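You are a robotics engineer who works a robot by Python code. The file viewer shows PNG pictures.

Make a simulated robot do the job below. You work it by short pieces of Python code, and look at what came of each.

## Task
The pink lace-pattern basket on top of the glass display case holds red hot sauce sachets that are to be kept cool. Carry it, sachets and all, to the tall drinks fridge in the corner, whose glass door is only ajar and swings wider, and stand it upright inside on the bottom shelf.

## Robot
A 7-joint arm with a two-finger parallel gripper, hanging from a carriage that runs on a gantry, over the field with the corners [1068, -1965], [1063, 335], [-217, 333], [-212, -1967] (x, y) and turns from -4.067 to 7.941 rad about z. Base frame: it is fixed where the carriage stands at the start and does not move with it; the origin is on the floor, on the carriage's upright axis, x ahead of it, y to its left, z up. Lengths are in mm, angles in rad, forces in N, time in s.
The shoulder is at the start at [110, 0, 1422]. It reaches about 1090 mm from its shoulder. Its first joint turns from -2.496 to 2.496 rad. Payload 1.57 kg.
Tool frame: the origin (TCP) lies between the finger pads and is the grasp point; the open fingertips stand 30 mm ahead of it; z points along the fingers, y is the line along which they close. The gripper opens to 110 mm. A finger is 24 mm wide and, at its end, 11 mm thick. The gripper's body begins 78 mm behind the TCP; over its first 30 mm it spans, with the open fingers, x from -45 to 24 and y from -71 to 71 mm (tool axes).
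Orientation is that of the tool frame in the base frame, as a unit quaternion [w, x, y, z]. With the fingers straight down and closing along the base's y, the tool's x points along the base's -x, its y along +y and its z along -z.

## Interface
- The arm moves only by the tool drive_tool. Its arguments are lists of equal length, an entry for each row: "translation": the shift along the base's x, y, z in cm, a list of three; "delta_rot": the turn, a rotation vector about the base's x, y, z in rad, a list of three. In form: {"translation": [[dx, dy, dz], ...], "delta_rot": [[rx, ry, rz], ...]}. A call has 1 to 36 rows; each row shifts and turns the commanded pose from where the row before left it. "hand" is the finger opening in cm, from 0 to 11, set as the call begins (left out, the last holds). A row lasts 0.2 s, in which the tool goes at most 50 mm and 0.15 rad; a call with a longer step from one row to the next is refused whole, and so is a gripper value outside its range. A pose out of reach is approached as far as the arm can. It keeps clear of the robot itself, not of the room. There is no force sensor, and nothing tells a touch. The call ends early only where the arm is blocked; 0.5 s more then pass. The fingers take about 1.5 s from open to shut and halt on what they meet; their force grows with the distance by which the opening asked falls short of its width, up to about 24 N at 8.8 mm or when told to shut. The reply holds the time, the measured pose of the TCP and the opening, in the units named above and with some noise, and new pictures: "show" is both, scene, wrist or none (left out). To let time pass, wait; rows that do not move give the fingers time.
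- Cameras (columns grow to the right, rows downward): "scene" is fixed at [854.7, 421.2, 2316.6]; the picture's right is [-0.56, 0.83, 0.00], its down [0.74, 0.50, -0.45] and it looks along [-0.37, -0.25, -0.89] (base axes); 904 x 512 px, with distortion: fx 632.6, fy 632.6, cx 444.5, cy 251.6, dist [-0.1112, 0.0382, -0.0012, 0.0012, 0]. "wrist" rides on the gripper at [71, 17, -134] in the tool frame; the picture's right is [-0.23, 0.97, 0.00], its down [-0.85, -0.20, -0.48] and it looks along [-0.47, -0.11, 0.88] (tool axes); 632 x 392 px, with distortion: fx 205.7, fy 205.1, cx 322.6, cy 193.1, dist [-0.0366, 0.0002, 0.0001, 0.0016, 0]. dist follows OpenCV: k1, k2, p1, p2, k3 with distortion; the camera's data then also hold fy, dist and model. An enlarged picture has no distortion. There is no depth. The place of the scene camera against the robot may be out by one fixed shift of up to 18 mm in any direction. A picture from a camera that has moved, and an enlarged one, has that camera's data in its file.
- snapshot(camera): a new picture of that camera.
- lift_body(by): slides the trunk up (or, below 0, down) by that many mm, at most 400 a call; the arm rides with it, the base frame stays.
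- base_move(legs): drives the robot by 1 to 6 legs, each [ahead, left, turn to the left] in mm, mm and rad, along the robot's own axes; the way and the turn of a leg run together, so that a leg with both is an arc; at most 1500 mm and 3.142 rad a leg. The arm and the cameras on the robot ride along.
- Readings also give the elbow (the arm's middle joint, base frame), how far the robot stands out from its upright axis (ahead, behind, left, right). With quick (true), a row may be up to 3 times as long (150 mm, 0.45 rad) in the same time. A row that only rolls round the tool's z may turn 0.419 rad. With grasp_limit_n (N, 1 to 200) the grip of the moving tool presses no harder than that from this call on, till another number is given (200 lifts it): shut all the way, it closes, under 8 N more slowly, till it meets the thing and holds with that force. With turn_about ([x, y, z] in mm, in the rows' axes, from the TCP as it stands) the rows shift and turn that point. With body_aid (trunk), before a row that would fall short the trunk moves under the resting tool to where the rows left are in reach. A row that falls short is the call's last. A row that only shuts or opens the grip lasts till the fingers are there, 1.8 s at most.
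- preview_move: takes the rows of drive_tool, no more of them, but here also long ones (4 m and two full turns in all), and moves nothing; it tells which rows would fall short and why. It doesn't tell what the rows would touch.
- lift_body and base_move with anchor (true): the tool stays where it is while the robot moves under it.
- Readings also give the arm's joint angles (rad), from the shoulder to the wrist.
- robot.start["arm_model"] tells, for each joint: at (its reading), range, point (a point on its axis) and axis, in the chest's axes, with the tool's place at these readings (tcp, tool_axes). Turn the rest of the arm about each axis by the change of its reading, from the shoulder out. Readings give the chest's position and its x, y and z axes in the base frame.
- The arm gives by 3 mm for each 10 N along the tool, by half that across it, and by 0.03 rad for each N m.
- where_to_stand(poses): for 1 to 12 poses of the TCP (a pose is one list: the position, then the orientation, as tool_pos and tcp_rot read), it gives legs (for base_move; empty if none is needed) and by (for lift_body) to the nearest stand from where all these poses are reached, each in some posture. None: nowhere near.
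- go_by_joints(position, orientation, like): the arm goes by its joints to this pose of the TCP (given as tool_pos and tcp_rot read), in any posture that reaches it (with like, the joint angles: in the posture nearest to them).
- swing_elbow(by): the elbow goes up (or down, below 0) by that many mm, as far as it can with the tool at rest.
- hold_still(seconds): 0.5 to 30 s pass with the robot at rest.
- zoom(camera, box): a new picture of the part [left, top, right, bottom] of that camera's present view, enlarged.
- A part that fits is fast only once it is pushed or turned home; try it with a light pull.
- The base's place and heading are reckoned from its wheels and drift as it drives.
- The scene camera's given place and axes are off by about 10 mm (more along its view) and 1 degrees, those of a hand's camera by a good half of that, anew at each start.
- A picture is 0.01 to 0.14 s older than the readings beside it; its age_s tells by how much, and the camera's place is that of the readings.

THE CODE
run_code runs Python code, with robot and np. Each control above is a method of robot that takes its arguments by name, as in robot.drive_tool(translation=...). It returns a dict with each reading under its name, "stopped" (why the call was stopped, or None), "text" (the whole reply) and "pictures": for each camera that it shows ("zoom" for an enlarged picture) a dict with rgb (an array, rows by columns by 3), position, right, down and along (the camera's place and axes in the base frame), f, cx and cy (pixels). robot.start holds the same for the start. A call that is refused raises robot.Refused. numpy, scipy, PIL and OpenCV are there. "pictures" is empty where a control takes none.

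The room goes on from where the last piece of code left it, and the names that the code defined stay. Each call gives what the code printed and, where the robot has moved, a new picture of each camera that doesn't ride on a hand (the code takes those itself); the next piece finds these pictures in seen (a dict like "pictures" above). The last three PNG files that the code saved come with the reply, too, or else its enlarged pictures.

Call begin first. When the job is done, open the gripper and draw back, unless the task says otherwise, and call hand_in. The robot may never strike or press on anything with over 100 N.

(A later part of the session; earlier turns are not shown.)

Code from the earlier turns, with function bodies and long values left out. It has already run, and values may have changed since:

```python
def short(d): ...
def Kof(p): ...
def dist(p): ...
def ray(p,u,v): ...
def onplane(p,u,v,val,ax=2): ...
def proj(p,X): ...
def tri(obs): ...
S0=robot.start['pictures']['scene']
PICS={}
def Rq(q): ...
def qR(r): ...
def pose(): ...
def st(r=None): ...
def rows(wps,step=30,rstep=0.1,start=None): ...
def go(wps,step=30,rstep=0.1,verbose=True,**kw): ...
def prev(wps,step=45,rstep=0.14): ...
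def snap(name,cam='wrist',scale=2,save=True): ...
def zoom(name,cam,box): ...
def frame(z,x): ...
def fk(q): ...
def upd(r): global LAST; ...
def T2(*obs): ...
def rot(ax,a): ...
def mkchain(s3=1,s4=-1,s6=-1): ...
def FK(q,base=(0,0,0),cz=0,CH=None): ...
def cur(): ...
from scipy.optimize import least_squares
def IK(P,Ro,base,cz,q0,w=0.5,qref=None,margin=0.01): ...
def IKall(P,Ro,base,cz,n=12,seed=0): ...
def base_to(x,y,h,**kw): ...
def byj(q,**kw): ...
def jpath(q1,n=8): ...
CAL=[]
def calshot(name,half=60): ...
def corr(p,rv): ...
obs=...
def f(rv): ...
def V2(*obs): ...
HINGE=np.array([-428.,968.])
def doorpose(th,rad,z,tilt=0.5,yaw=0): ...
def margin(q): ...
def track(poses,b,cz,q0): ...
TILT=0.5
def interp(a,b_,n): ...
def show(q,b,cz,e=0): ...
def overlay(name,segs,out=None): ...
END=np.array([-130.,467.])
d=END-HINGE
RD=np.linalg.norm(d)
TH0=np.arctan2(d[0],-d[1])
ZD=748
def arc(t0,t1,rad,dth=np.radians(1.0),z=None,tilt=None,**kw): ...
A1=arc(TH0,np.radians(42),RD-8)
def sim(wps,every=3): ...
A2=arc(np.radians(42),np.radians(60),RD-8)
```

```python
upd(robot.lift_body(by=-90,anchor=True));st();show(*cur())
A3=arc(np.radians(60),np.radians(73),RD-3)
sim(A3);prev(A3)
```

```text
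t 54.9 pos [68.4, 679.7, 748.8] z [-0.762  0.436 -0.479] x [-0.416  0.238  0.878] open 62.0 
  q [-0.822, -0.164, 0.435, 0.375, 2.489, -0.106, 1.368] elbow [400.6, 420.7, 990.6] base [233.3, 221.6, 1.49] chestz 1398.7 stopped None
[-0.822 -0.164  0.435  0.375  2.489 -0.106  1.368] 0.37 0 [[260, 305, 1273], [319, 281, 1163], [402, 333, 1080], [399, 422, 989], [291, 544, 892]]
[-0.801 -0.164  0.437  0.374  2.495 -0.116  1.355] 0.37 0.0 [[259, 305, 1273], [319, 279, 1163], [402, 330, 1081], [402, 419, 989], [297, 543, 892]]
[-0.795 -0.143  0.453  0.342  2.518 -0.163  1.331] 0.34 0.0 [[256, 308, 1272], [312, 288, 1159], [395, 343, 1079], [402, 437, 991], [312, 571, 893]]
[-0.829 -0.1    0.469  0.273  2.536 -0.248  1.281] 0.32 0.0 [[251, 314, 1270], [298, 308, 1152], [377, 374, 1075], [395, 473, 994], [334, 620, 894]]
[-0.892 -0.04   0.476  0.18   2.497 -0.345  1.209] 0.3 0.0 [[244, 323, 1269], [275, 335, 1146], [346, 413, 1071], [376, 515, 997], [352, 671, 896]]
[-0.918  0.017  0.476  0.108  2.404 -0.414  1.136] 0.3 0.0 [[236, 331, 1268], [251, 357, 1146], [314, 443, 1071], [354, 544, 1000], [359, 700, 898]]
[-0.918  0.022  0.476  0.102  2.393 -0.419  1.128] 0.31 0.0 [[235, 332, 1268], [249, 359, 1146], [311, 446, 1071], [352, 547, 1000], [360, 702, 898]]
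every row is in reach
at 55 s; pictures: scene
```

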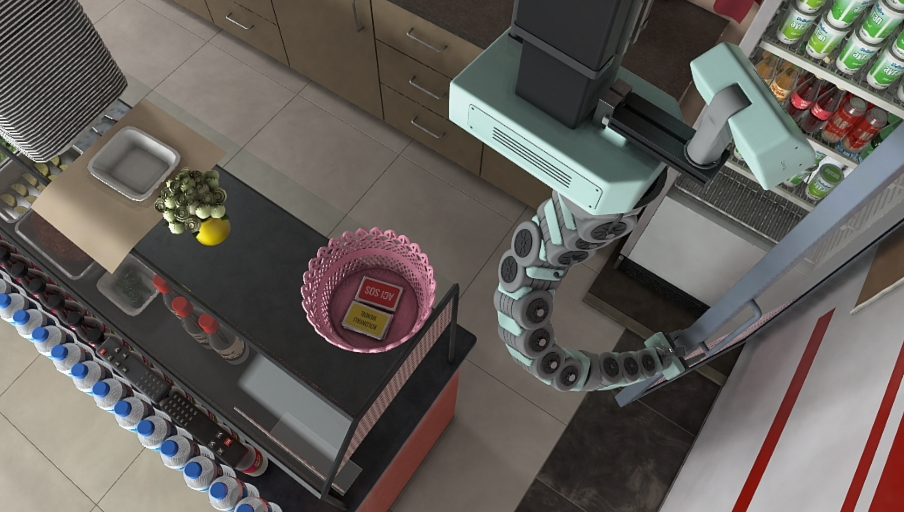

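```python
go(A3)
snap('w11')
upd(robot.drive_tool(translation=[[0,0,0]],delta_rot=[[0,0,0]],hand=9));st()
upd(robot.hold_still(seconds=2))
snap('w12')
TH1=np.radians(73)
B=interp(pose(),doorpose(TH1,RD+70,ZD,TILT),4)
sim(B,1);prev(B)
```

```text
t 58.6 pos [126.8, 798.9, 746.6] z [-0.838  0.26  -0.48 ] x [-0.459  0.14   0.877] open 62.0 
  q [-0.785, 0.04, 0.452, 0.126, 2.26, -0.419, 1.159] elbow [354.6, 539.5, 992.8] base [233.3, 221.6, 1.49] chestz 1397.3 stopped None
t 59.6 pos [126.8, 799.0, 746.6] z [-0.838  0.26  -0.48 ] x [-0.459  0.14   0.877] open 89.9 
  q [-0.785, 0.04, 0.452, 0.126, 2.26, -0.419, 1.159] elbow [354.6, 539.5, 992.8] base [233.3, 221.6, 1.49] chestz 1397.3 stopped None
[-0.763  0.037  0.457  0.123  2.264 -0.429  1.142] 0.34 0.0 [[235, 334, 1267], [249, 362, 1144], [318, 440, 1066], [364, 539, 995], [377, 696, 897]]
[-0.737  0.036  0.462  0.118  2.263 -0.444  1.12 ] 0.33 0.0 [[235, 334, 1267], [250, 362, 1144], [322, 438, 1068], [373, 535, 997], [393, 690, 898]]
[-0.712  0.038  0.468  0.11   2.257 -0.46   1.096] 0.32 0.0 [[235, 334, 1267], [251, 363, 1145], [326, 437, 1069], [381, 532, 999], [410, 685, 899]]
[-0.685  0.042  0.472  0.1    2.244 -0.477  1.068] 0.31 0.0 [[235, 335, 1267], [250, 364, 1145], [328, 437, 1070], [388, 530, 1001], [426, 679, 900]]
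every row is in reach
at 62 s; pictures: scene, w11.png, w12.png
```

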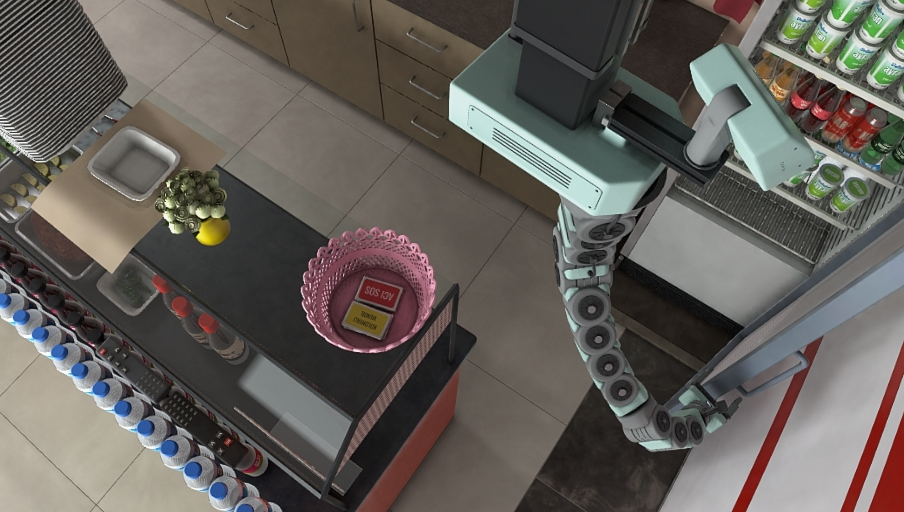

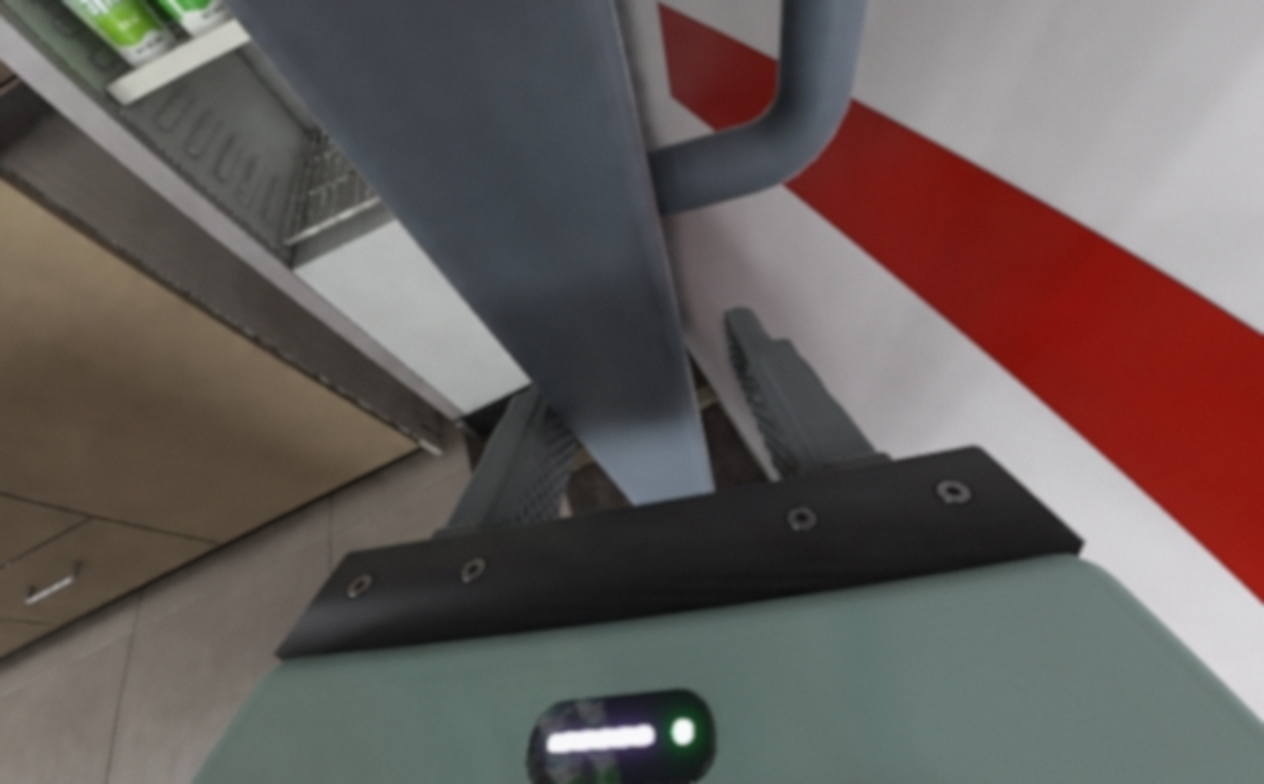

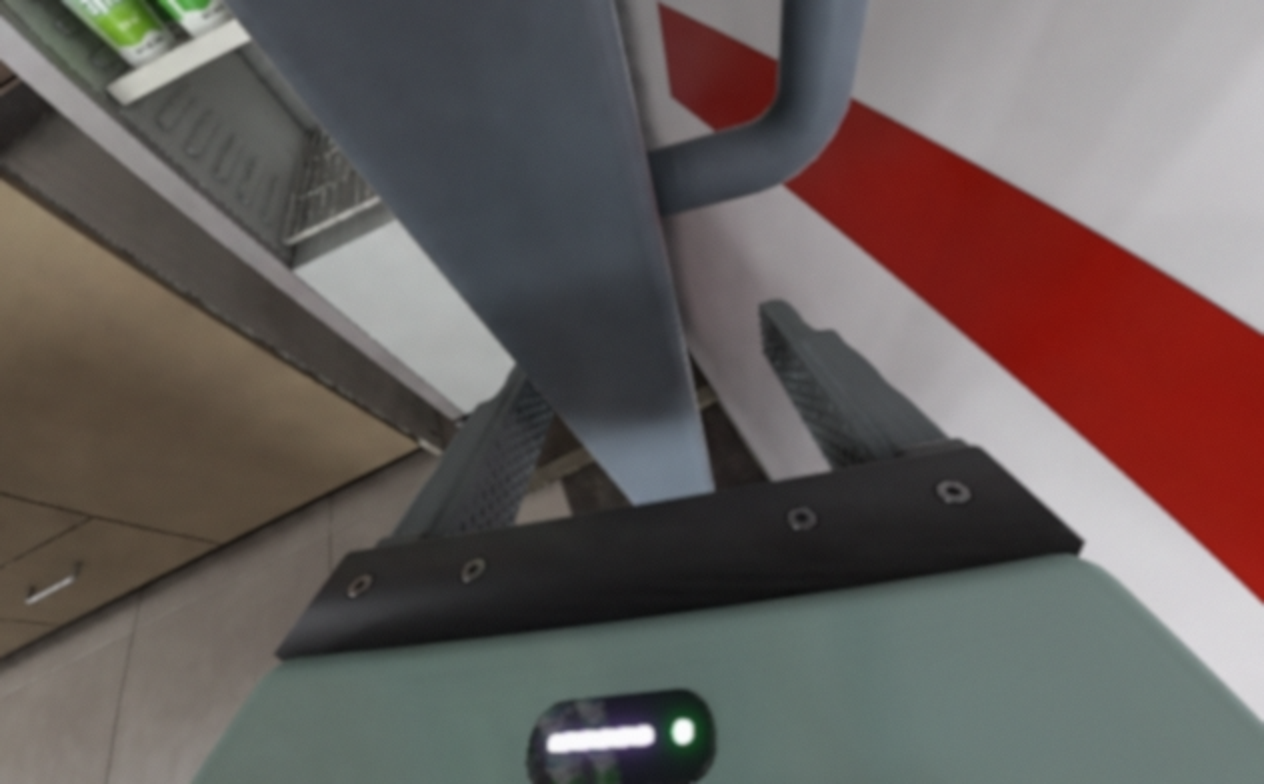

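```python
go([doorpose(TH1,RD+70,ZD,TILT)],step=20)
Rl=frame([-1,0.15,-0.3],[0,0,1])
B=interp(pose(),([150,640,760],frame([-1,0.3,-0.55],[0,0,1])),5)
B+=interp(B[-1],([-150,620,740],Rl),8)
sim(B,1);prev(B)
```

```text
t 63.0 pos [197.7, 776.0, 748.2] z [-0.841  0.255 -0.477] x [-0.456  0.138  0.879] open 89.9 
  q [-0.695, 0.04, 0.476, 0.098, 2.257, -0.478, 1.063] elbow [386.5, 531.2, 1001.6] base [233.3, 221.6, 1.49] chestz 1397.3 stopped None
[-0.656 -0.014  0.477  0.165  2.342 -0.435  1.136] 0.3 0.0 [[241, 326, 1267], [269, 338, 1144], [353, 401, 1069], [408, 496, 998], [422, 652, 899]]
[-0.612 -0.053  0.48   0.218  2.382 -0.399  1.179] 0.3 0.0 [[245, 319, 1267], [281, 318, 1146], [370, 373, 1071], [420, 468, 998], [415, 626, 900]]
[-0.568 -0.084  0.484  0.261  2.401 -0.369  1.206] 0.29 0.0 [[247, 314, 1268], [288, 301, 1149], [382, 348, 1075], [428, 442, 999], [407, 600, 901]]
[-0.524 -0.112  0.487  0.299  2.41  -0.343  1.222] 0.28 0.0 [[249, 309, 1269], [294, 285, 1153], [391, 326, 1079], [434, 418, 1000], [399, 574, 902]]
[-0.483 -0.136  0.491  0.332  2.41  -0.32   1.232] 0.28 0.0 [[250, 304, 1270], [297, 271, 1157], [397, 305, 1084], [437, 395, 1002], [391, 547, 903]]
[-0.546 -0.135  0.456  0.341  2.373 -0.297  1.249] 0.35 0.0 [[251, 305, 1270], [299, 274, 1156], [393, 310, 1076], [422, 401, 991], [360, 550, 894]]
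[-0.618 -0.13   0.418  0.346  2.334 -0.277  1.261] 0.42 0.0 [[252, 306, 1270], [300, 279, 1154], [386, 317, 1068], [404, 408, 979], [328, 552, 885]]
[-0.694 -0.122  0.379  0.345  2.296 -0.26   1.265] 0.5 0.0 [[253, 309, 1269], [299, 286, 1152], [377, 326, 1058], [384, 415, 967], [296, 554, 875]]
[-0.769 -0.111  0.339  0.34   2.26  -0.246  1.261] 0.58 0.0 [[253, 312, 1269], [296, 294, 1149], [365, 335, 1049], [361, 423, 955], [263, 556, 866]]
[-0.838 -0.095  0.3    0.331  2.23  -0.236  1.245] 0.63 0.0 [[252, 315, 1268], [291, 302, 1146], [349, 345, 1040], [336, 430, 944], [229, 558, 857]]
[-0.898 -0.075  0.263  0.317  2.205 -0.23   1.217] 0.66 0.0 [[250, 318, 1268], [282, 311, 1143], [329, 354, 1031], [308, 437, 935], [196, 561, 848]]
[-0.946 -0.051  0.226  0.297  2.186 -0.229  1.174] 0.68 0.0 [[247, 322, 1267], [271, 320, 1140], [306, 364, 1024], [278, 443, 927], [162, 563, 839]]
[-0.979 -0.023  0.191  0.273  2.173 -0.232  1.115] 0.69 0.0 [[243, 325, 1267], [258, 329, 1138], [280, 373, 1019], [245, 448, 920], [127, 565, 831]]
every row is in reach
at 63 s; pictures: scene
```

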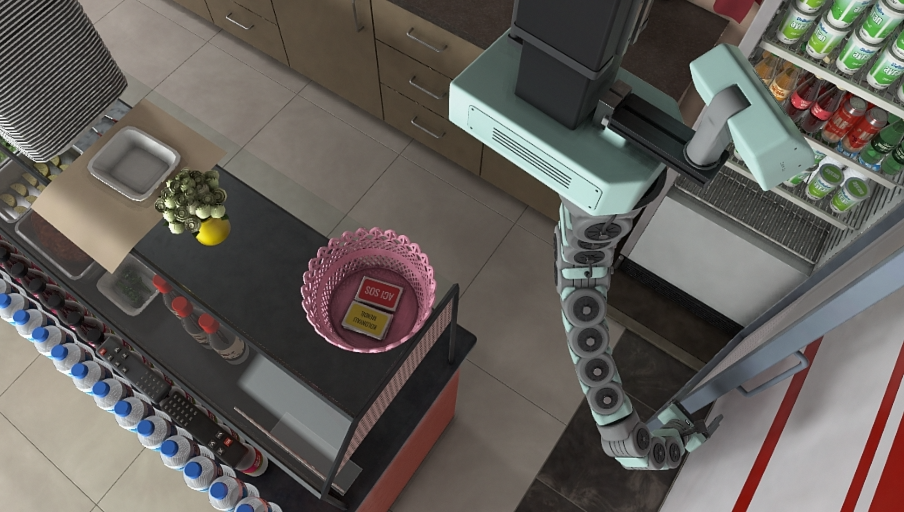

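```python
go([([185,660,750],frame([-1,0.3,-0.55],[0,0,1])),([60,630,750],frame([-1,0.25,-0.45],[0,0,1]))],hand=11)
snap('w13')
go([([-150,620,740],Rl)])
snap('w14')
B=interp(pose(),([-290,640,700],frame([-1,0.1,-0.1],[0,0,1])),4)
sim(B,1);prev(B)
```

```text
t 65.3 pos [59.2, 629.1, 749.1] z [-0.886  0.222 -0.406] x [-0.393  0.102  0.914] open 110.0 
  q [-0.646, -0.127, 0.391, 0.34, 2.321, -0.276, 1.234] elbow [394.1, 405.0, 969.3] base [233.3, 221.6, 1.49] chestz 1397.2 stopped None
t 67.1 pos [-149.9, 620.4, 741.6] z [-0.949  0.144 -0.282] x [-0.28   0.036  0.959] open 110.0 
  q [-0.969, -0.023, 0.188, 0.274, 2.164, -0.234, 1.112] elbow [244.8, 446.9, 919.7] base [233.3, 221.6, 1.49] chestz 1397.1 stopped None
[-0.944  0.025  0.138  0.216  2.183 -0.265  0.95 ] 0.68 0.0 [[236, 331, 1267], [235, 344, 1138], [240, 386, 1015], [203, 457, 913], [96, 572, 811]]
[-0.89   0.085  0.088  0.134  2.207 -0.308  0.745] 0.65 0.0 [[228, 339, 1268], [208, 366, 1142], [194, 411, 1021], [157, 476, 914], [63, 581, 791]]
[-0.797  0.199  0.035 -0.04   2.271 -0.386  0.373] 0.59 4.3 [[215, 357, 1273], [168, 413, 1165], [129, 473, 1056], [95, 525, 942], [30, 592, 781]]
[-0.862  0.208  0.032 -0.042  2.339 -0.37   0.362] 0.52 31.0 [[212, 356, 1274], [160, 412, 1168], [114, 470, 1061], [74, 521, 948], [2, 586, 789]]
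would fall short: row 3, 4 (row 3: the arm is stretched; short by 7.0 mm and 0.017 rad; the last pose is in reach with the trunk moved by -100.0 mm; with body_aid the robot looks for a place from which the rows are in reach)
at 67 s; pictures: scene, w13.png, w14.png
```

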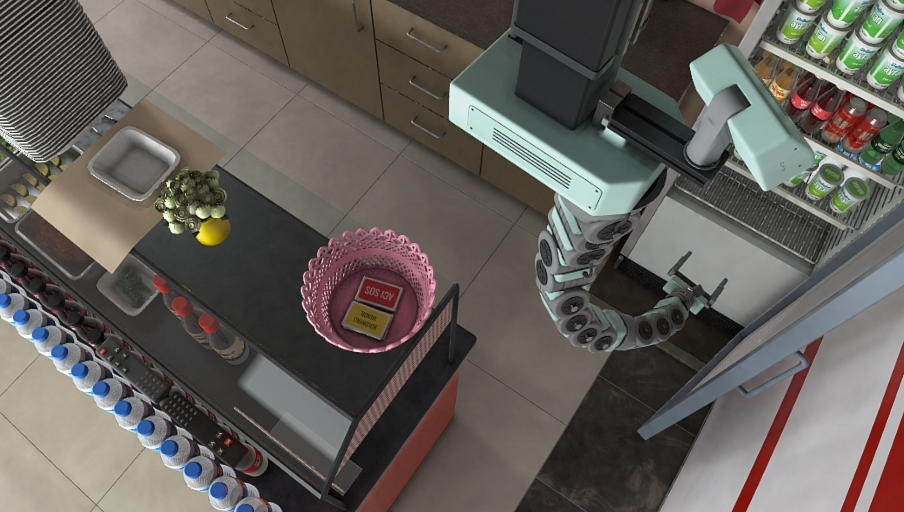

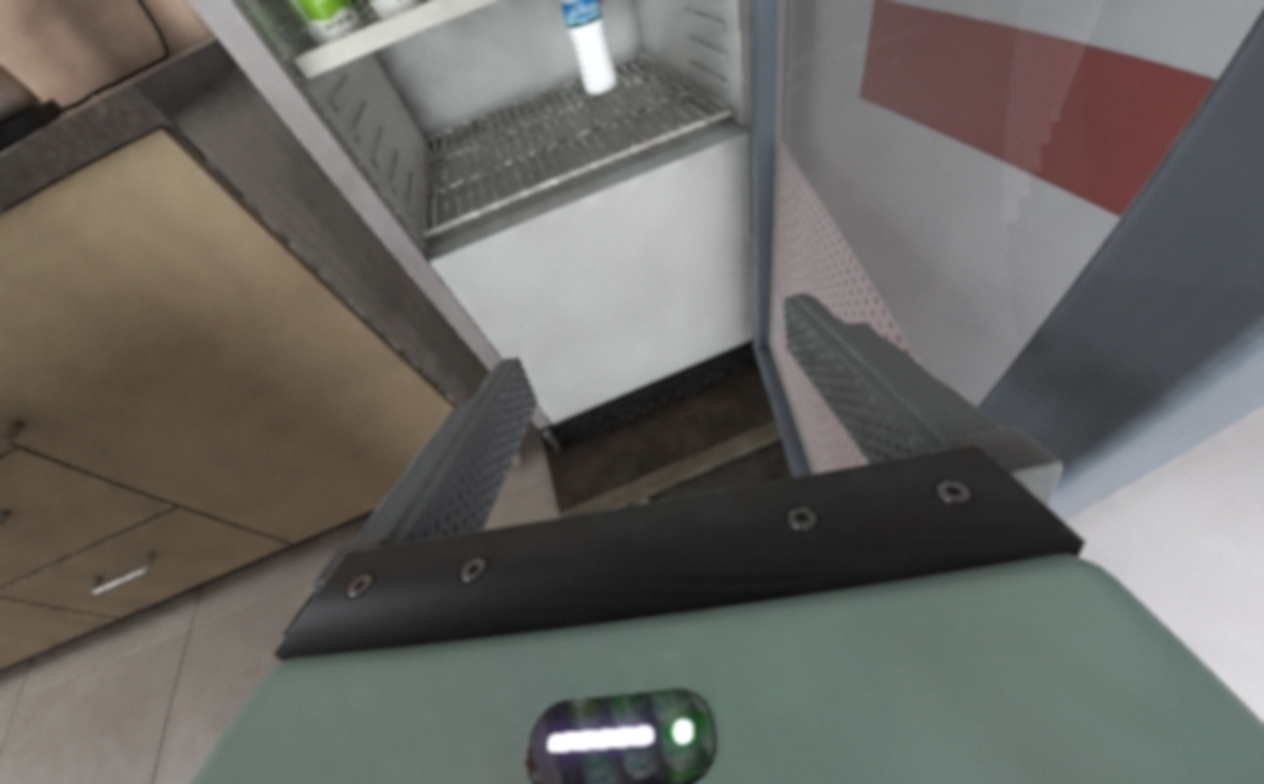

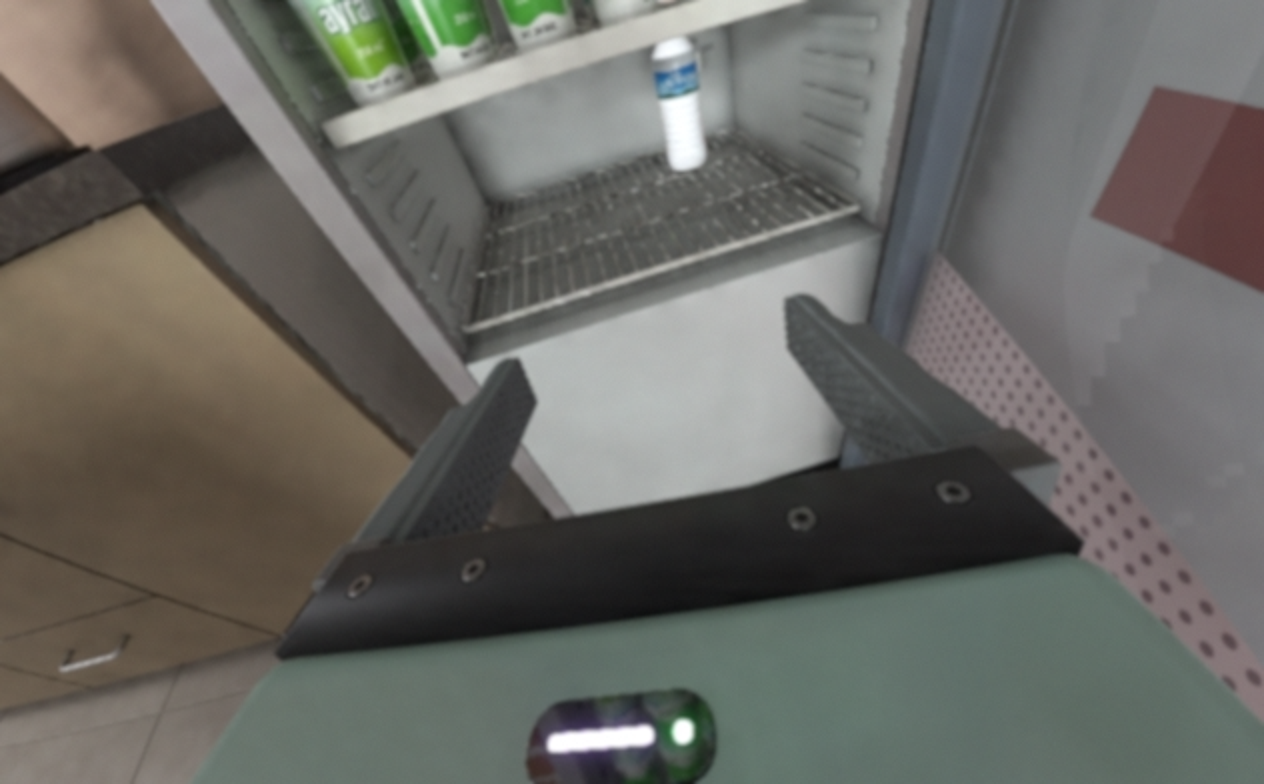

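```python
upd(robot.lift_body(by=-120));st()
B=interp(pose(),([-270,640,670],frame([-1,0.1,-0.05],[0,0,1])),4)
sim(B,1);prev(B)
go([B[-1]])
snap('w15')
base_to(130,220,1.49)
snap('w16')
```

```text
t 69.1 pos [-151.2, 620.1, 622.0] z [-0.948  0.146 -0.282] x [-0.28   0.035  0.959] open 110.0 
  q [-0.963, -0.023, 0.187, 0.276, 2.154, -0.232, 1.121] elbow [241.8, 447.0, 800.9] base [233.3, 221.6, 1.49] chestz 1276.2 stopped None
[-0.957  0.002  0.16   0.256  2.171 -0.248  1.053] 0.69 0.0 [[238, 329, 1146], [244, 337, 1016], [257, 379, 895], [218, 454, 797], [101, 572, 708]]
[-0.944  0.031  0.132  0.229  2.191 -0.268  0.974] 0.67 0.0 [[234, 332, 1146], [230, 347, 1017], [232, 389, 895], [190, 462, 796], [75, 580, 705]]
[-0.925  0.063  0.104  0.195  2.212 -0.29   0.886] 0.65 0.0 [[229, 337, 1147], [216, 358, 1019], [206, 402, 897], [161, 473, 799], [49, 588, 702]]
[-0.901  0.1    0.074  0.152  2.236 -0.317  0.782] 0.63 0.0 [[224, 342, 1148], [199, 372, 1023], [178, 418, 904], [130, 487, 804], [21, 597, 699]]
every row is in reach
t 71.2 pos [-270.0, 641.1, 667.8] z [-0.994  0.096 -0.054] x [-0.053  0.011  0.999] open 110.0 
  q [-0.812, 0.106, 0.042, 0.147, 2.138, -0.325, 0.791] elbow [127.8, 487.5, 804.3] base [233.3, 221.6, 1.49] chestz 1276.2 stopped None
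t 72.6 pos [-372.5, 642.3, 667.5] z [-0.994  0.093 -0.051] x [-0.05   0.011  0.999] open 110.0 
  q [-0.81, 0.108, 0.042, 0.145, 2.138, -0.325, 0.787] elbow [26.6, 487.9, 802.7] base [131.4, 220.6, 1.495] chestz 1277.9 stopped None
[453.0, 140.0, 564.0, 107.0]
at 73 s; pictures: scene, w15.png, w16.png
```

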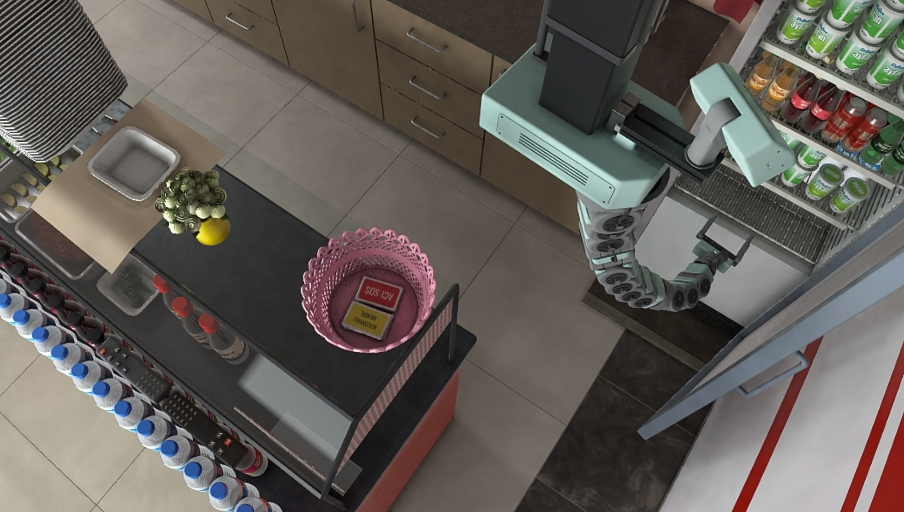

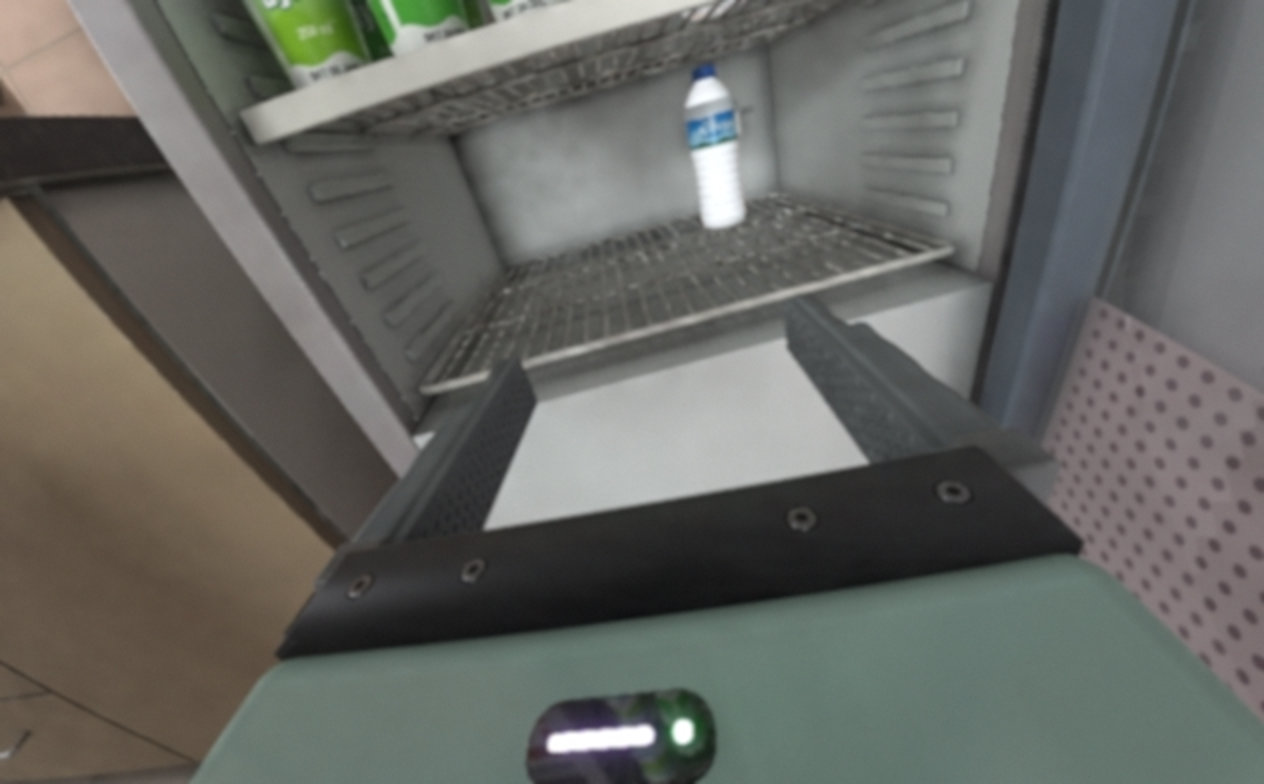

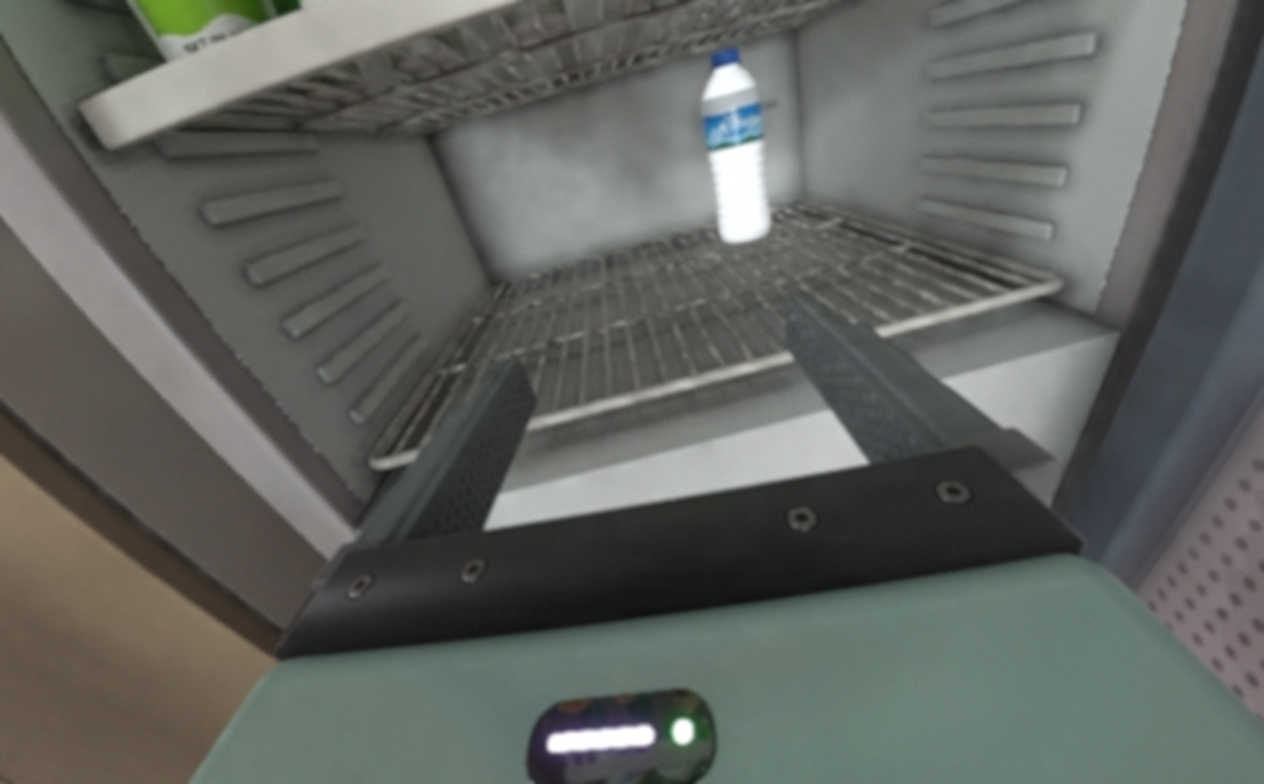

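```python
print('strip L bottom',T2(('w13',307,79),('w14',337,148),('w15',258,144),('w16',108,150),('w11',124,104),('w10',82,150)))
print('strip L top',T2(('w13',295,60),('w14',322,124),('w15',240,112),('w16',79,103)))
print('wire L',T2(('w13',425,235),('w14',466,329),('w15',421,391),('w16',373,464),('w11',286,243),('w10',280,294)))
print('wire R',T2(('w13',731,114),('w14',859,208),('w15',952,250),('w16',1061,285),('w5',662,251),('w4',695,336)))
print('sill R',T2(('w13',748,133),('w14',878,232),('w15',989,283),('w16',1118,333)))
print('sill L',T2(('w13',431,262),('w14',467,366),('w15',414,437),('w11',293,269),('w10',293,323)))
print('back L',T2(('w13',428,146),('w14',489,206),('w15',507,267),('w16',497,284)))
print('back R',T2(('w13',640,58),('w14',733,135),('w15',778,195),('w16',803,205)))
print('bottle base',T2(('w13',601,86),('w14',688,161),('w15',724,219),('w16',746,232),('w6',407,133),('w7',395,145)))
print('bottle cap',T2(('w15',704,70),('w16',725,56)))
for n,uv in (('w16',(520,0)),('w16',(300,97)),('w15',(700,2)),('w14',(800,3))):
    print(onplane(PICS[n],uv[0]/2,uv[1]/2,-470,0))
```

```text
strip L bottom (array([-469.458,  431.956,  809.81 ]), [3.9, 0.5, 1.1, 3.4, 1.2, 1.1])
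strip L top (array([-467.801,  433.686,  828.499]), [3.5, 0.4, 1.2, 2.4])
wire L (array([-474.568,  440.716,  604.752]), [2.7, 2.2, 1.9, 2.5, 0.5, 2.1])
wire R (array([-477.635,  928.536,  603.582]), [4.6, 1.3, 1.2, 2.3, 6.0, 3.4])
sill R (array([-440.328,  935.417,  584.348]), [5.4, 5.1, 2.8, 4.7])
sill L (array([-434.24 ,  436.309,  584.085]), [2.4, 2.3, 2.1, 1.9, 1.9])
back L (array([-922.572,  432.805,  601.35 ]), [6.8, 1.6, 4.3, 2.1])
back R (array([-860.381,  918.58 ,  614.587]), [6.4, 2.9, 2.8, 4.2])
bottle base (array([-799.018,  810.771,  609.497]), [4.9, 1.3, 1.8, 2.2, 1.8, 5.3])
bottle cap (array([-809.891,  815.201,  805.55 ]), [0.6, 0.6])
[-470.     632.857  808.665]
[-470.     526.527  800.334]
[-470.     734.004  811.467]
[-470.     842.271  810.793]
at 73 s; pictures: none, as the robot has not moved
```

```python
B=interp(pose(),([-170,540,700],frame([-1,0.3,-0.4],[0,0,1])),4)
sim(B,1)
go([B[-1]])
upd(robot.lift_body(by=375));st()
base_to(100,-100,1.495)
b1=(-80,0,0.)
for nm,P_,R_ in (('view',[470,60,1480],frame([1,0,-1.1],[0,0,1])),('viewdown',[500,30,1450],frame([1,0,-2.5],[0,0,-1])),('grasp',[570,-30,1300],frame([1,0,-.47],[0,0,-1]))):
    print(nm)
    for q in IKall(P_,R_,b1,1652,n=8): show(q,b1,1652)
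```

```text
[-0.888  0.011  0.096  0.273  2.08  -0.25   1.072] 0.78 0.0 [[135, 330, 1148], [137, 337, 1018], [138, 370, 893], [90, 442, 797], [-34, 561, 722]]
[-0.941 -0.067  0.155  0.363  2.008 -0.182  1.318] 0.85 0.0 [[147, 320, 1148], [173, 310, 1021], [199, 339, 899], [151, 412, 805], [11, 525, 748]]
[-0.984 -0.138  0.236  0.434  1.908 -0.112  1.59 ] 0.79 0.0 [[158, 312, 1151], [208, 292, 1033], [258, 324, 921], [211, 396, 827], [55, 491, 776]]
[-0.817 -0.193  0.262  0.498  1.503 -0.118  1.987] 0.59 0.0 [[162, 301, 1154], [222, 260, 1047], [289, 278, 941], [249, 351, 846], [95, 453, 804]]
t 74.7 pos [-170.5, 541.1, 701.4] z [-0.894  0.267 -0.36 ] x [-0.345  0.102  0.933] open 110.0 
  q [-1.155, -0.222, 0.426, 0.492, 2.196, 0.037, 1.681] elbow [270.4, 430.4, 879.5] base [131.0, 220.7, 1.495] chestz 1278.4 stopped None
t 80.0 pos [-168.6, 539.0, 1076.0] z [-0.893  0.268 -0.361] x [-0.346  0.104  0.932] open 110.0 
  q [-1.136, -0.222, 0.428, 0.496, 2.276, 0.033, 1.595] elbow [270.0, 427.9, 1254.6] base [131.0, 220.6, 1.495] chestz 1649.8 stopped None
t 82.3 pos [-198.8, 219.5, 1077.2] z [-0.896  0.259 -0.36 ] x [-0.345  0.101  0.933] open 110.0 
  q [-1.134, -0.222, 0.428, 0.496, 2.274, 0.033, 1.595] elbow [243.2, 110.9, 1252.0] base [102.5, -99.1, 1.5] chestz 1648.8 stopped None
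[367.0, 140.0, 368.0, 248.0]
view
viewdown
grasp
at 82 s; pictures: scene
```

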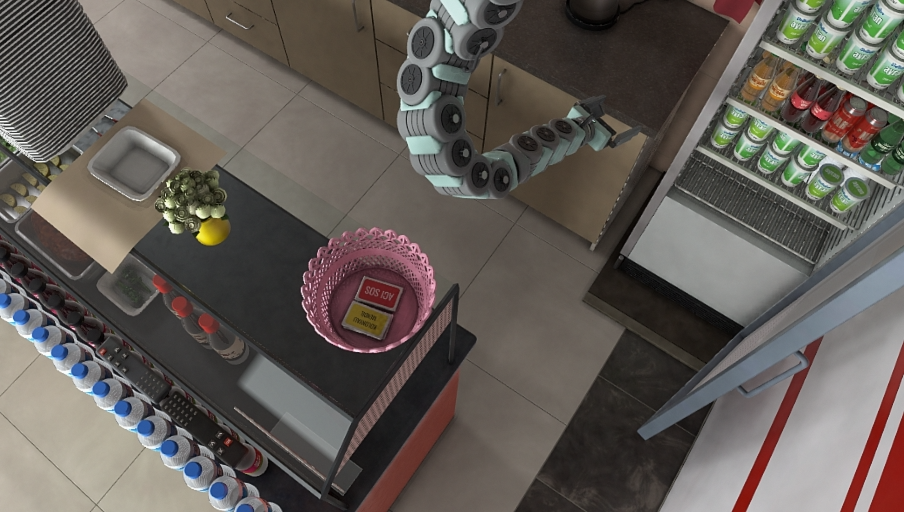

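```python
def bestIK(P,Ro,b,cz,starts,qref=None):
    best=None
    for q0 in starts:
        q,e=IK(P,Ro,b,cz,np.array(q0,float),w=0.3,qref=qref if qref is not None else q0)
        sc=(e>2,-margin(q) if e<=2 else e)
        if best is None or sc<best[0]: best=(sc,q,e)
    return best[1],best[2]
for tilt in (25,50):
    print('tilt',tilt)
    t=np.radians(tilt)
    for z in (1500,1400,1300):
        row=[]
        for r_ in (500,600,700,800,900):
            q,e=bestIK([110+r_,0,z],frame([np.cos(t),0,-np.sin(t)],[0,0,-1]),(0,0,0),1652,[[0,-.05,0,.5,0,-.4,0]])
            row.append(f'{r_}:'+(f'{q[[1,3,5]].round(2)}' if e<2 else f'e{e:.0f}'))
        print(z,row)
```

```text
tilt 25
1500 ['500:e93', '600:e13', '700:[ 0.24  0.54 -0.59]', '800:[ 0.32  0.4  -0.48]', '900:[ 0.43  0.21 -0.33]']
1400 ['500:e96', '600:e5', '700:[ 0.17  0.53 -0.49]', '800:[ 0.26  0.39 -0.4 ]', '900:[ 0.39  0.19 -0.26]']
1300 ['500:e42', '600:[ 0.03  0.59 -0.44]', '700:[ 0.12  0.48 -0.39]', '800:[ 0.23  0.34 -0.3 ]', '900:[ 0.38  0.11 -0.15]']
tilt 50
1500 ['500:e5', '600:e6', '700:[ 0.36  0.4  -0.67]', '800:[ 0.45  0.28 -0.6 ]', '900:e26']
1400 ['500:e30', '600:[ 0.24  0.57 -0.67]', '700:[ 0.29  0.46 -0.67]', '800:[ 0.38  0.3  -0.55]', '900:e21']
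1300 ['500:e30', '600:[ 0.14  0.58 -0.67]', '700:[ 0.23  0.45 -0.59]', '800:[ 0.34  0.28 -0.47]', '900:e28']
at 82 s; pictures: none, as the robot has not moved
```

```python
base_to(50,-520,1.5)
q,b,cz=cur()
def planar(r_,z,tilt,b,cz,yaw=0):
    t=np.radians(tilt);u=np.array([np.cos(b[2]+yaw),np.sin(b[2]+yaw),0]);sh=np.array([b[0]+110*np.cos(b[2]),b[1]+110*np.sin(b[2]),0])
    P=sh+u*r_+[0,0,z];Ro=frame(u*np.cos(t)+[0,0,-np.sin(t)],[0,0,-1])
    return bestIK(P,Ro,b,cz,[[-yaw,.2,0,.5,0,-.5,0]])
qv,e=planar(660,1480,42,b,cz);print(qv,e)
jpath(qv,10)
```

```text
t 85.0 pos [-250.3, -198.5, 1076.2] z [-0.896  0.26  -0.36 ] x [-0.345  0.103  0.933] open 110.0 
  q [-1.134, -0.222, 0.428, 0.496, 2.274, 0.033, 1.595] elbow [192.1, -307.6, 1249.6] base [50.6, -514.9, 1.497] chestz 1649.7 stopped None
[367.0, 140.0, 368.0, 248.0]
[-0.113  0.29   0.385  0.528  0.775 -0.671  0.441] 0.0017831877061888154
[[176.0, -441.0, 1429.0], [191.0, -308.0, 1252.0], [17.0, -275.0, 1184.0], [-251.0, -199.0, 1077.0]]
[[149.0, -438.0, 1414.0], [153.0, -292.0, 1248.0], [-25.0, -239.0, 1211.0], [-312.0, -189.0, 1147.0]]
[[122.0, -428.0, 1403.0], [121.0, -266.0, 1253.0], [-55.0, -197.0, 1246.0], [-348.0, -169.0, 1201.0]]
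[[98.0, -411.0, 1397.0], [98.0, -233.0, 1266.0], [-70.0, -150.0, 1288.0], [-362.0, -133.0, 1236.0]]
[[78.0, -389.0, 1394.0], [85.0, -197.0, 1288.0], [-70.0, -103.0, 1336.0], [-355.0, -75.0, 1258.0]]
[[65.0, -363.0, 1397.0], [84.0, -159.0, 1319.0], [-57.0, -59.0, 1390.0], [-321.0, 4.0, 1276.0]]
[[58.0, -335.0, 1404.0], [94.0, -125.0, 1356.0], [-30.0, -22.0, 1449.0], [-257.0, 93.0, 1303.0]]
[[57.0, -307.0, 1416.0], [114.0, -96.0, 1399.0], [9.0, 5.0, 1511.0], [-159.0, 177.0, 1346.0]]
[[64.0, -279.0, 1432.0], [142.0, -76.0, 1447.0], [55.0, 19.0, 1576.0], [-34.0, 235.0, 1406.0]]
[[77.0, -256.0, 1452.0], [176.0, -68.0, 1499.0], [107.0, 15.0, 1643.0], [106.0, 252.0, 1480.0]]
at 85 s; pictures: scene
```

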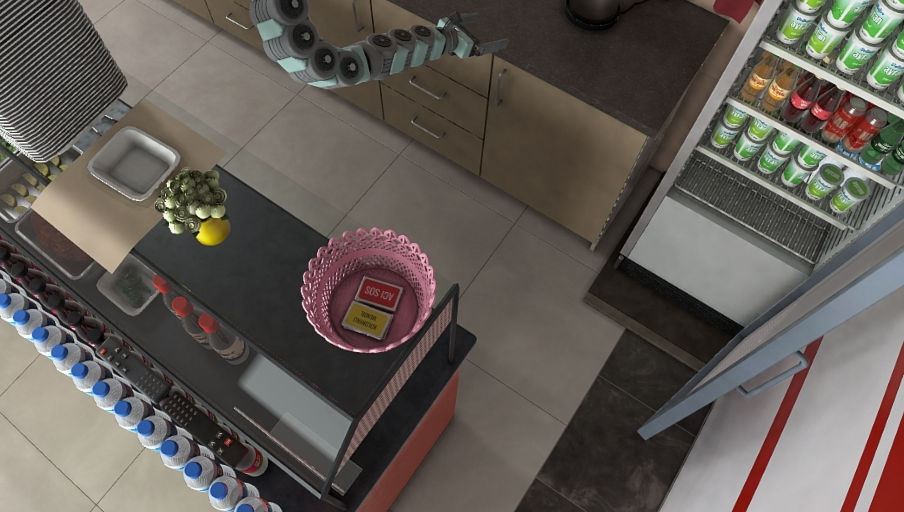

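```python
qv,e=planar(690,1450,42,b,cz);print(qv,e)
byj(qv)
base_to(-130,-520,1.5)
base_to(-150,-480,0.65)
snap('b0')
```

```text
[-0.065  0.278  0.167  0.509  0.317 -0.671  0.183] 0.00173566489501086
t 89.4 pos [108.6, 280.4, 1448.8] z [ 0.055  0.74  -0.67 ] x [-0.047 -0.669 -0.742] open 110.0 
  q [-0.223, 0.284, 0.443, 0.48, 0.761, -0.618, 0.384] elbow [169.0, -63.5, 1481.2] base [50.5, -515.4, 1.497] chestz 1638.5 stopped None
t 91.1 pos [-71.3, 276.5, 1449.9] z [ 0.051  0.742 -0.668] x [-0.044 -0.666 -0.744] open 110.0 
  q [-0.227, 0.283, 0.445, 0.48, 0.759, -0.618, 0.386] elbow [-13.4, -67.6, 1480.3] base [-124.5, -519.9, 1.498] chestz 1639.7 stopped None
[830.0, 140.0, 129.0, 163.0]
t 94.2 pos [477.8, 14.6, 1450.4] z [ 0.583  0.46  -0.67 ] x [-0.525 -0.416 -0.743] open 110.0 
  q [-0.225, 0.283, 0.445, 0.48, 0.761, -0.618, 0.386] elbow [265.2, -259.3, 1481.0] base [-151.4, -482.1, 0.664] chestz 1639.8 stopped None
[830.0, 140.0, 129.0, 163.0]
at 94 s; pictures: scene, b0.png
```

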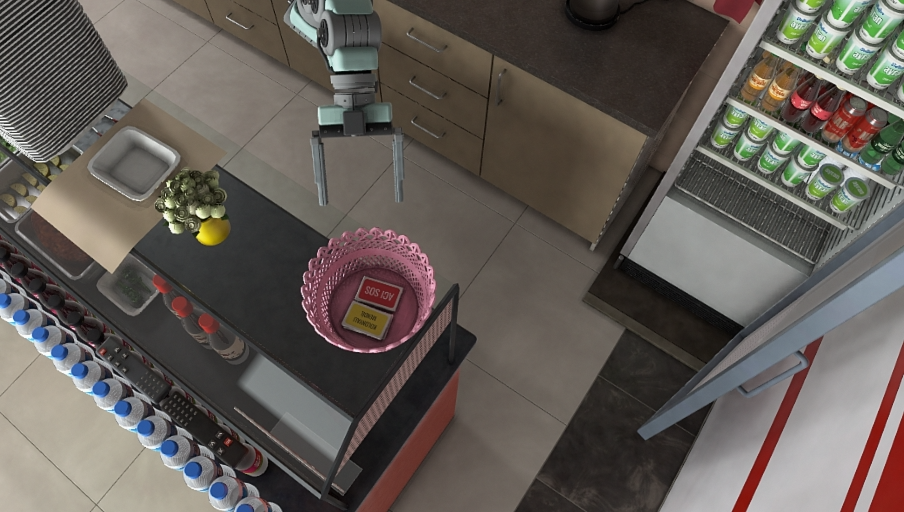

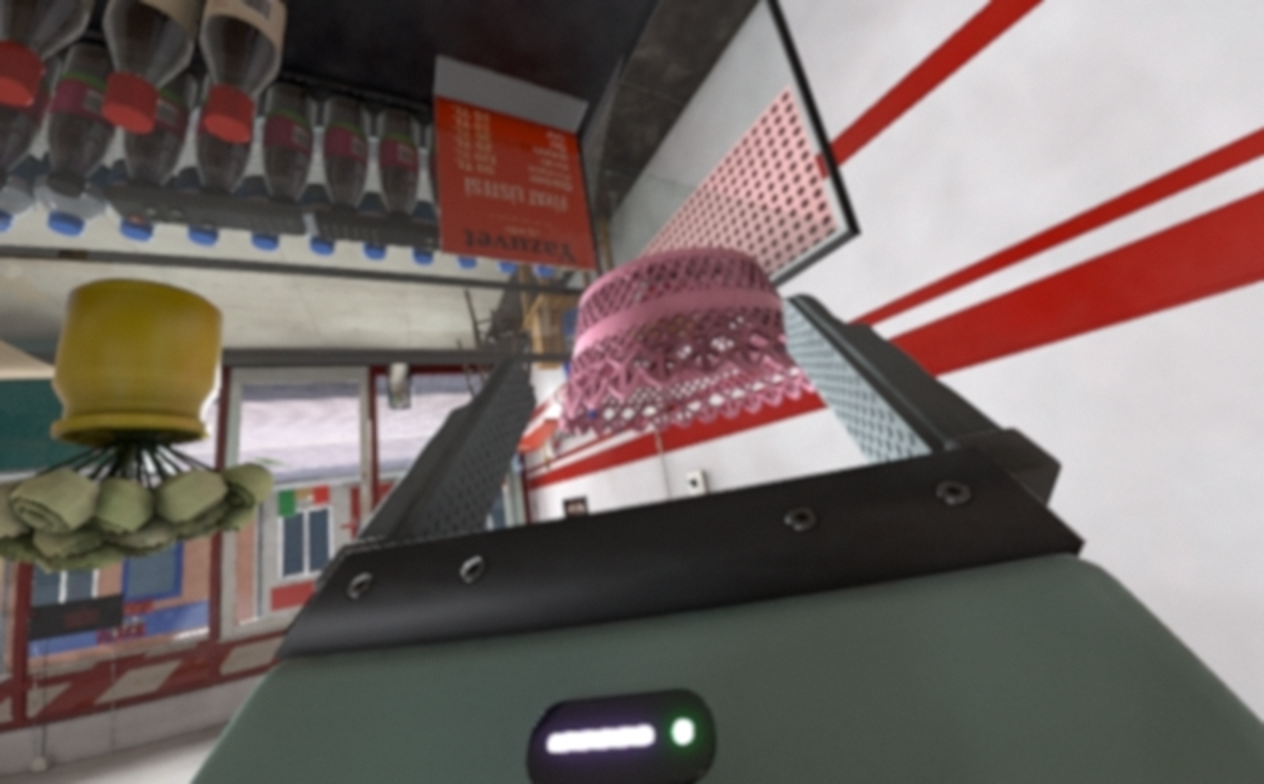

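```python
print(PICS['b0']['position'])
print('post top',T2(('b0',858,232),('S',457,285)))
calshot('c3',half=70)
zoom('zb0','wrist',[250,100,440,230])
```

```text
[ 353.6  -63.3 1485.7]
post top (array([ 487.649,  211.278, 1336.643]), [3.5, 3.5])
c3 [array([286.7, 361.3]), array([647.8, 339.7])]
at 94 s; pictures: c3.png, zb0.png
```

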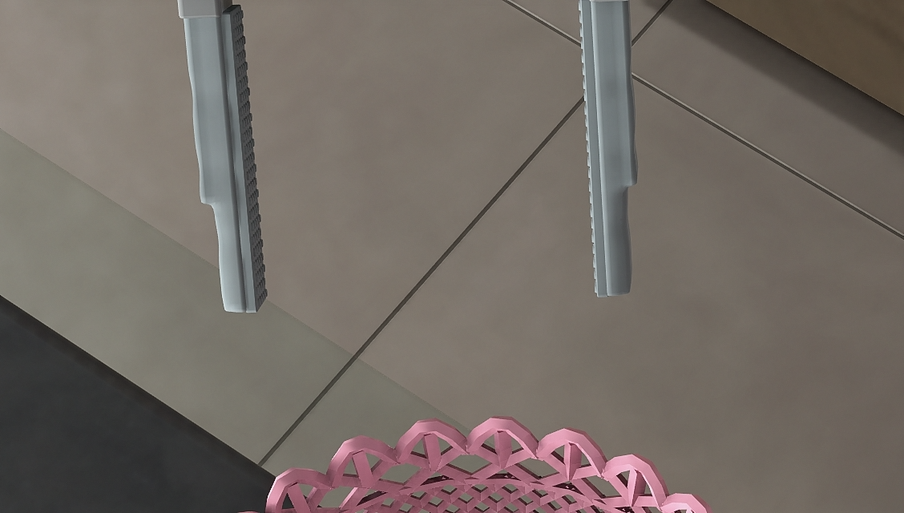

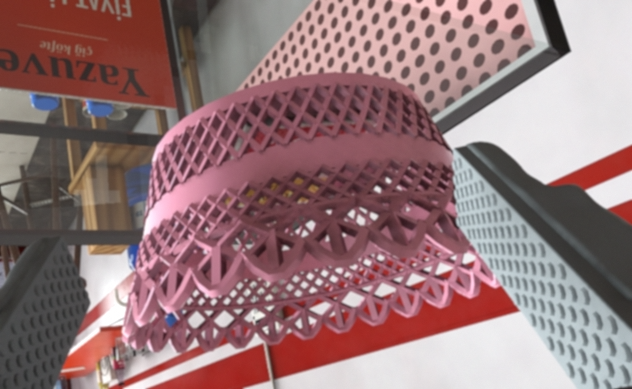

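```python
n,P,Ro,o=CAL[-1]
obs+=[(PICS[n],P+Ro.apply([0,-60.5,30]),(243,307)),(PICS[n],P+Ro.apply([0,60.5,30]),(612,291))]
def corr2(p,x):
    q=corr(p,x[:3]);q['position']=np.array(p['position'])+x[3:];return q
def f(x): return np.r_[np.concatenate([(proj(corr2(p,x),X)[0]-uv)*632/p['f'] for p,X,uv in obs]),x[:3]*50,x[3:]/15]
s=least_squares(f,np.zeros(6),x_scale=[.01]*3+[10]*3);XC=s.x;print(XC,s.fun)
PICS['S']=corr2(S0,XC)
z=zoom('zb','scene',[290,215,450,365]);PICS['zb']=corr2(z,XC)
print('post top',T2(('b0',858,232),('S',457,285)))
P0,R0=pose()
B=interp(pose(),(P0+[-10,50,25],frame([0.62,0.40,-0.70],[0,0,-1])),2);sim(B,1)
```

```text
[ 0.012 -0.003  0.013 -2.663 13.203 -2.995] [ 1.112 -1.533  0.591 -1.741 -0.454  1.37  -0.083  1.156 -0.963  0.488
 -0.657  0.297  0.879  0.07  -0.561  0.048  0.589 -0.132  0.639 -0.178
  0.88  -0.2  ]
post top (array([ 488.079,  216.475, 1334.755]), [1.6, 1.6])
[-0.347  0.303  0.45   0.458  0.649 -0.634  0.396] 0.14 0.0 [[-33, -365, 1524], [43, -297, 1448], [166, -282, 1424], [252, -221, 1495], [291, -108, 1631]]
[-0.467  0.326  0.449  0.429  0.512 -0.643  0.383] 0.11 0.0 [[-37, -358, 1526], [32, -277, 1457], [154, -247, 1436], [236, -182, 1508], [281, -73, 1645]]
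at 94 s; pictures: zb.png
```

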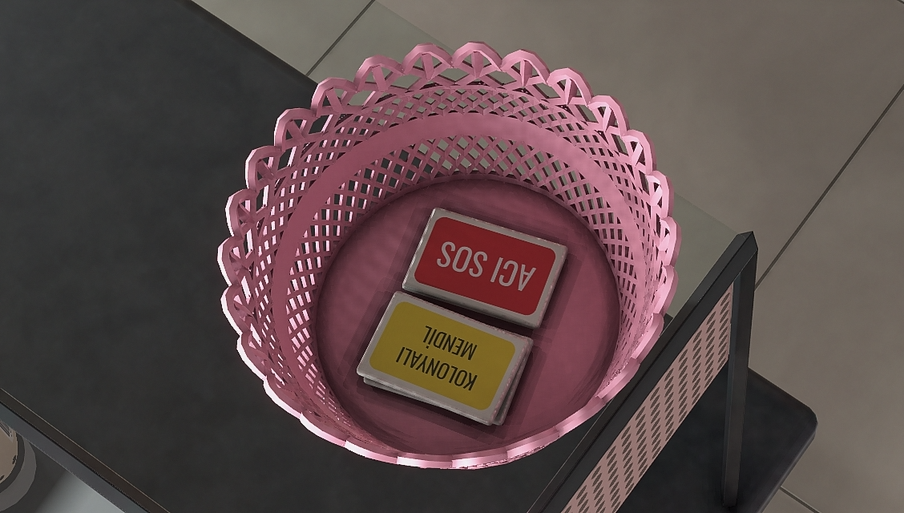

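```python
def circ(c,r,z,n=360):
    a=np.linspace(0,2*np.pi,n);return np.stack([c[0]+r*np.cos(a),c[1]+r*np.sin(a),np.full(n,z)],1)
def cres(name,pts,c,r,z):
    p=PICS[name];uv=proj(p,circ(c,r,z,720));pts=np.array(pts,float)
    a,b_=uv[:-1],uv[1:];ab=b_-a;out=[]
    for x in pts:
        t=np.clip(((x-a)*ab).sum(1)/(ab*ab).sum(1),0,1);d=x-(a+t[:,None]*ab);i=np.argmin((d*d).sum(1))
        out.append(np.linalg.norm(d[i])*np.sign(ab[i,0]*d[i,1]-ab[i,1]*d[i,0]))
    return np.array(out)*np.linalg.norm(np.r_[c,z]-p['position'])/p['f']
rimS=[(476,46),(424,48),(377,60),(332,81),(291,113),(258,152),(235,198),(223,246),(226,296),(243,344),(272,391),(312,426),(361,452),(420,464),(480,464),(539,446),(588,418),(627,376),(657,324),(672,280),(676,230),(665,183),(640,137),(606,101),(568,72),(524,54)]
botS=[(470,177),(400,192),(345,235),(315,310),(325,380),(540,195),(595,245),(620,320),(605,380)]
rimW=[(490,285),(470,298),(440,306),(408,314),(372,323),(338,333),(298,342),(255,345),(215,347),(180,350),(150,352),(128,340),(165,313),(210,297),(270,281),(335,267),(395,259)]
botW=[(158,145),(190,115),(250,90),(330,74),(390,80),(420,98)]
def f(x):
    c=x[:2]
    return np.r_[cres('zb',rimS,c,x[2],x[3]),cres('zb',botS,c,x[4]-2,x[5]+3),cres('zb0',rimW,c,x[2],x[3]),cres('zb0',botW,c,x[4],x[5])]
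s=least_squares(f,[605,120,105,1420,75,1340]);BK=s.x;print(BK,s.fun.round(1))
overlay('zb',[circ(BK[:2],BK[2],BK[3]),circ(BK[:2],BK[4],BK[5])])
overlay('b0',[circ(BK[:2],BK[2],BK[3]),circ(BK[:2],BK[4],BK[5])])
print('pot',T2(('b0',135,395),('S',209,222)), onplane(PICS['b0'],140/2,285/2,1340))
```

```text
[ 605.883  130.584  100.613 1431.858   76.791 1339.004] [ 0.8  1.   0.9  0.9  0.6  0.5  0.3  0.7  0.  -1.  -0.3 -0.2  0.6  0.6
  1.8  1.6  1.6 -0.1 -0.9 -0.3  0.4 -0.1 -0.7 -1.   0.4  0.8  0.8  2.
  2.   0.1 -0.7 -1.4 -3.1 -1.7 -1.4 -1.6  0.4 -1.1 -1.9 -2.1 -0.8 -0.
 -1.8 -2.9 -2.1 -0.3 -2.7 -1.7 -1.8 -1.9 -1.5 -1.9 -1.4 -0.4 -1.   0.8
  1.9  3.1]
pot (array([ 655.48 , -187.065, 1390.997]), [7.2, 7.2]) [ 635.304 -189.237 1340.   ]
at 94 s; pictures: zbo.png, b0o.png
```

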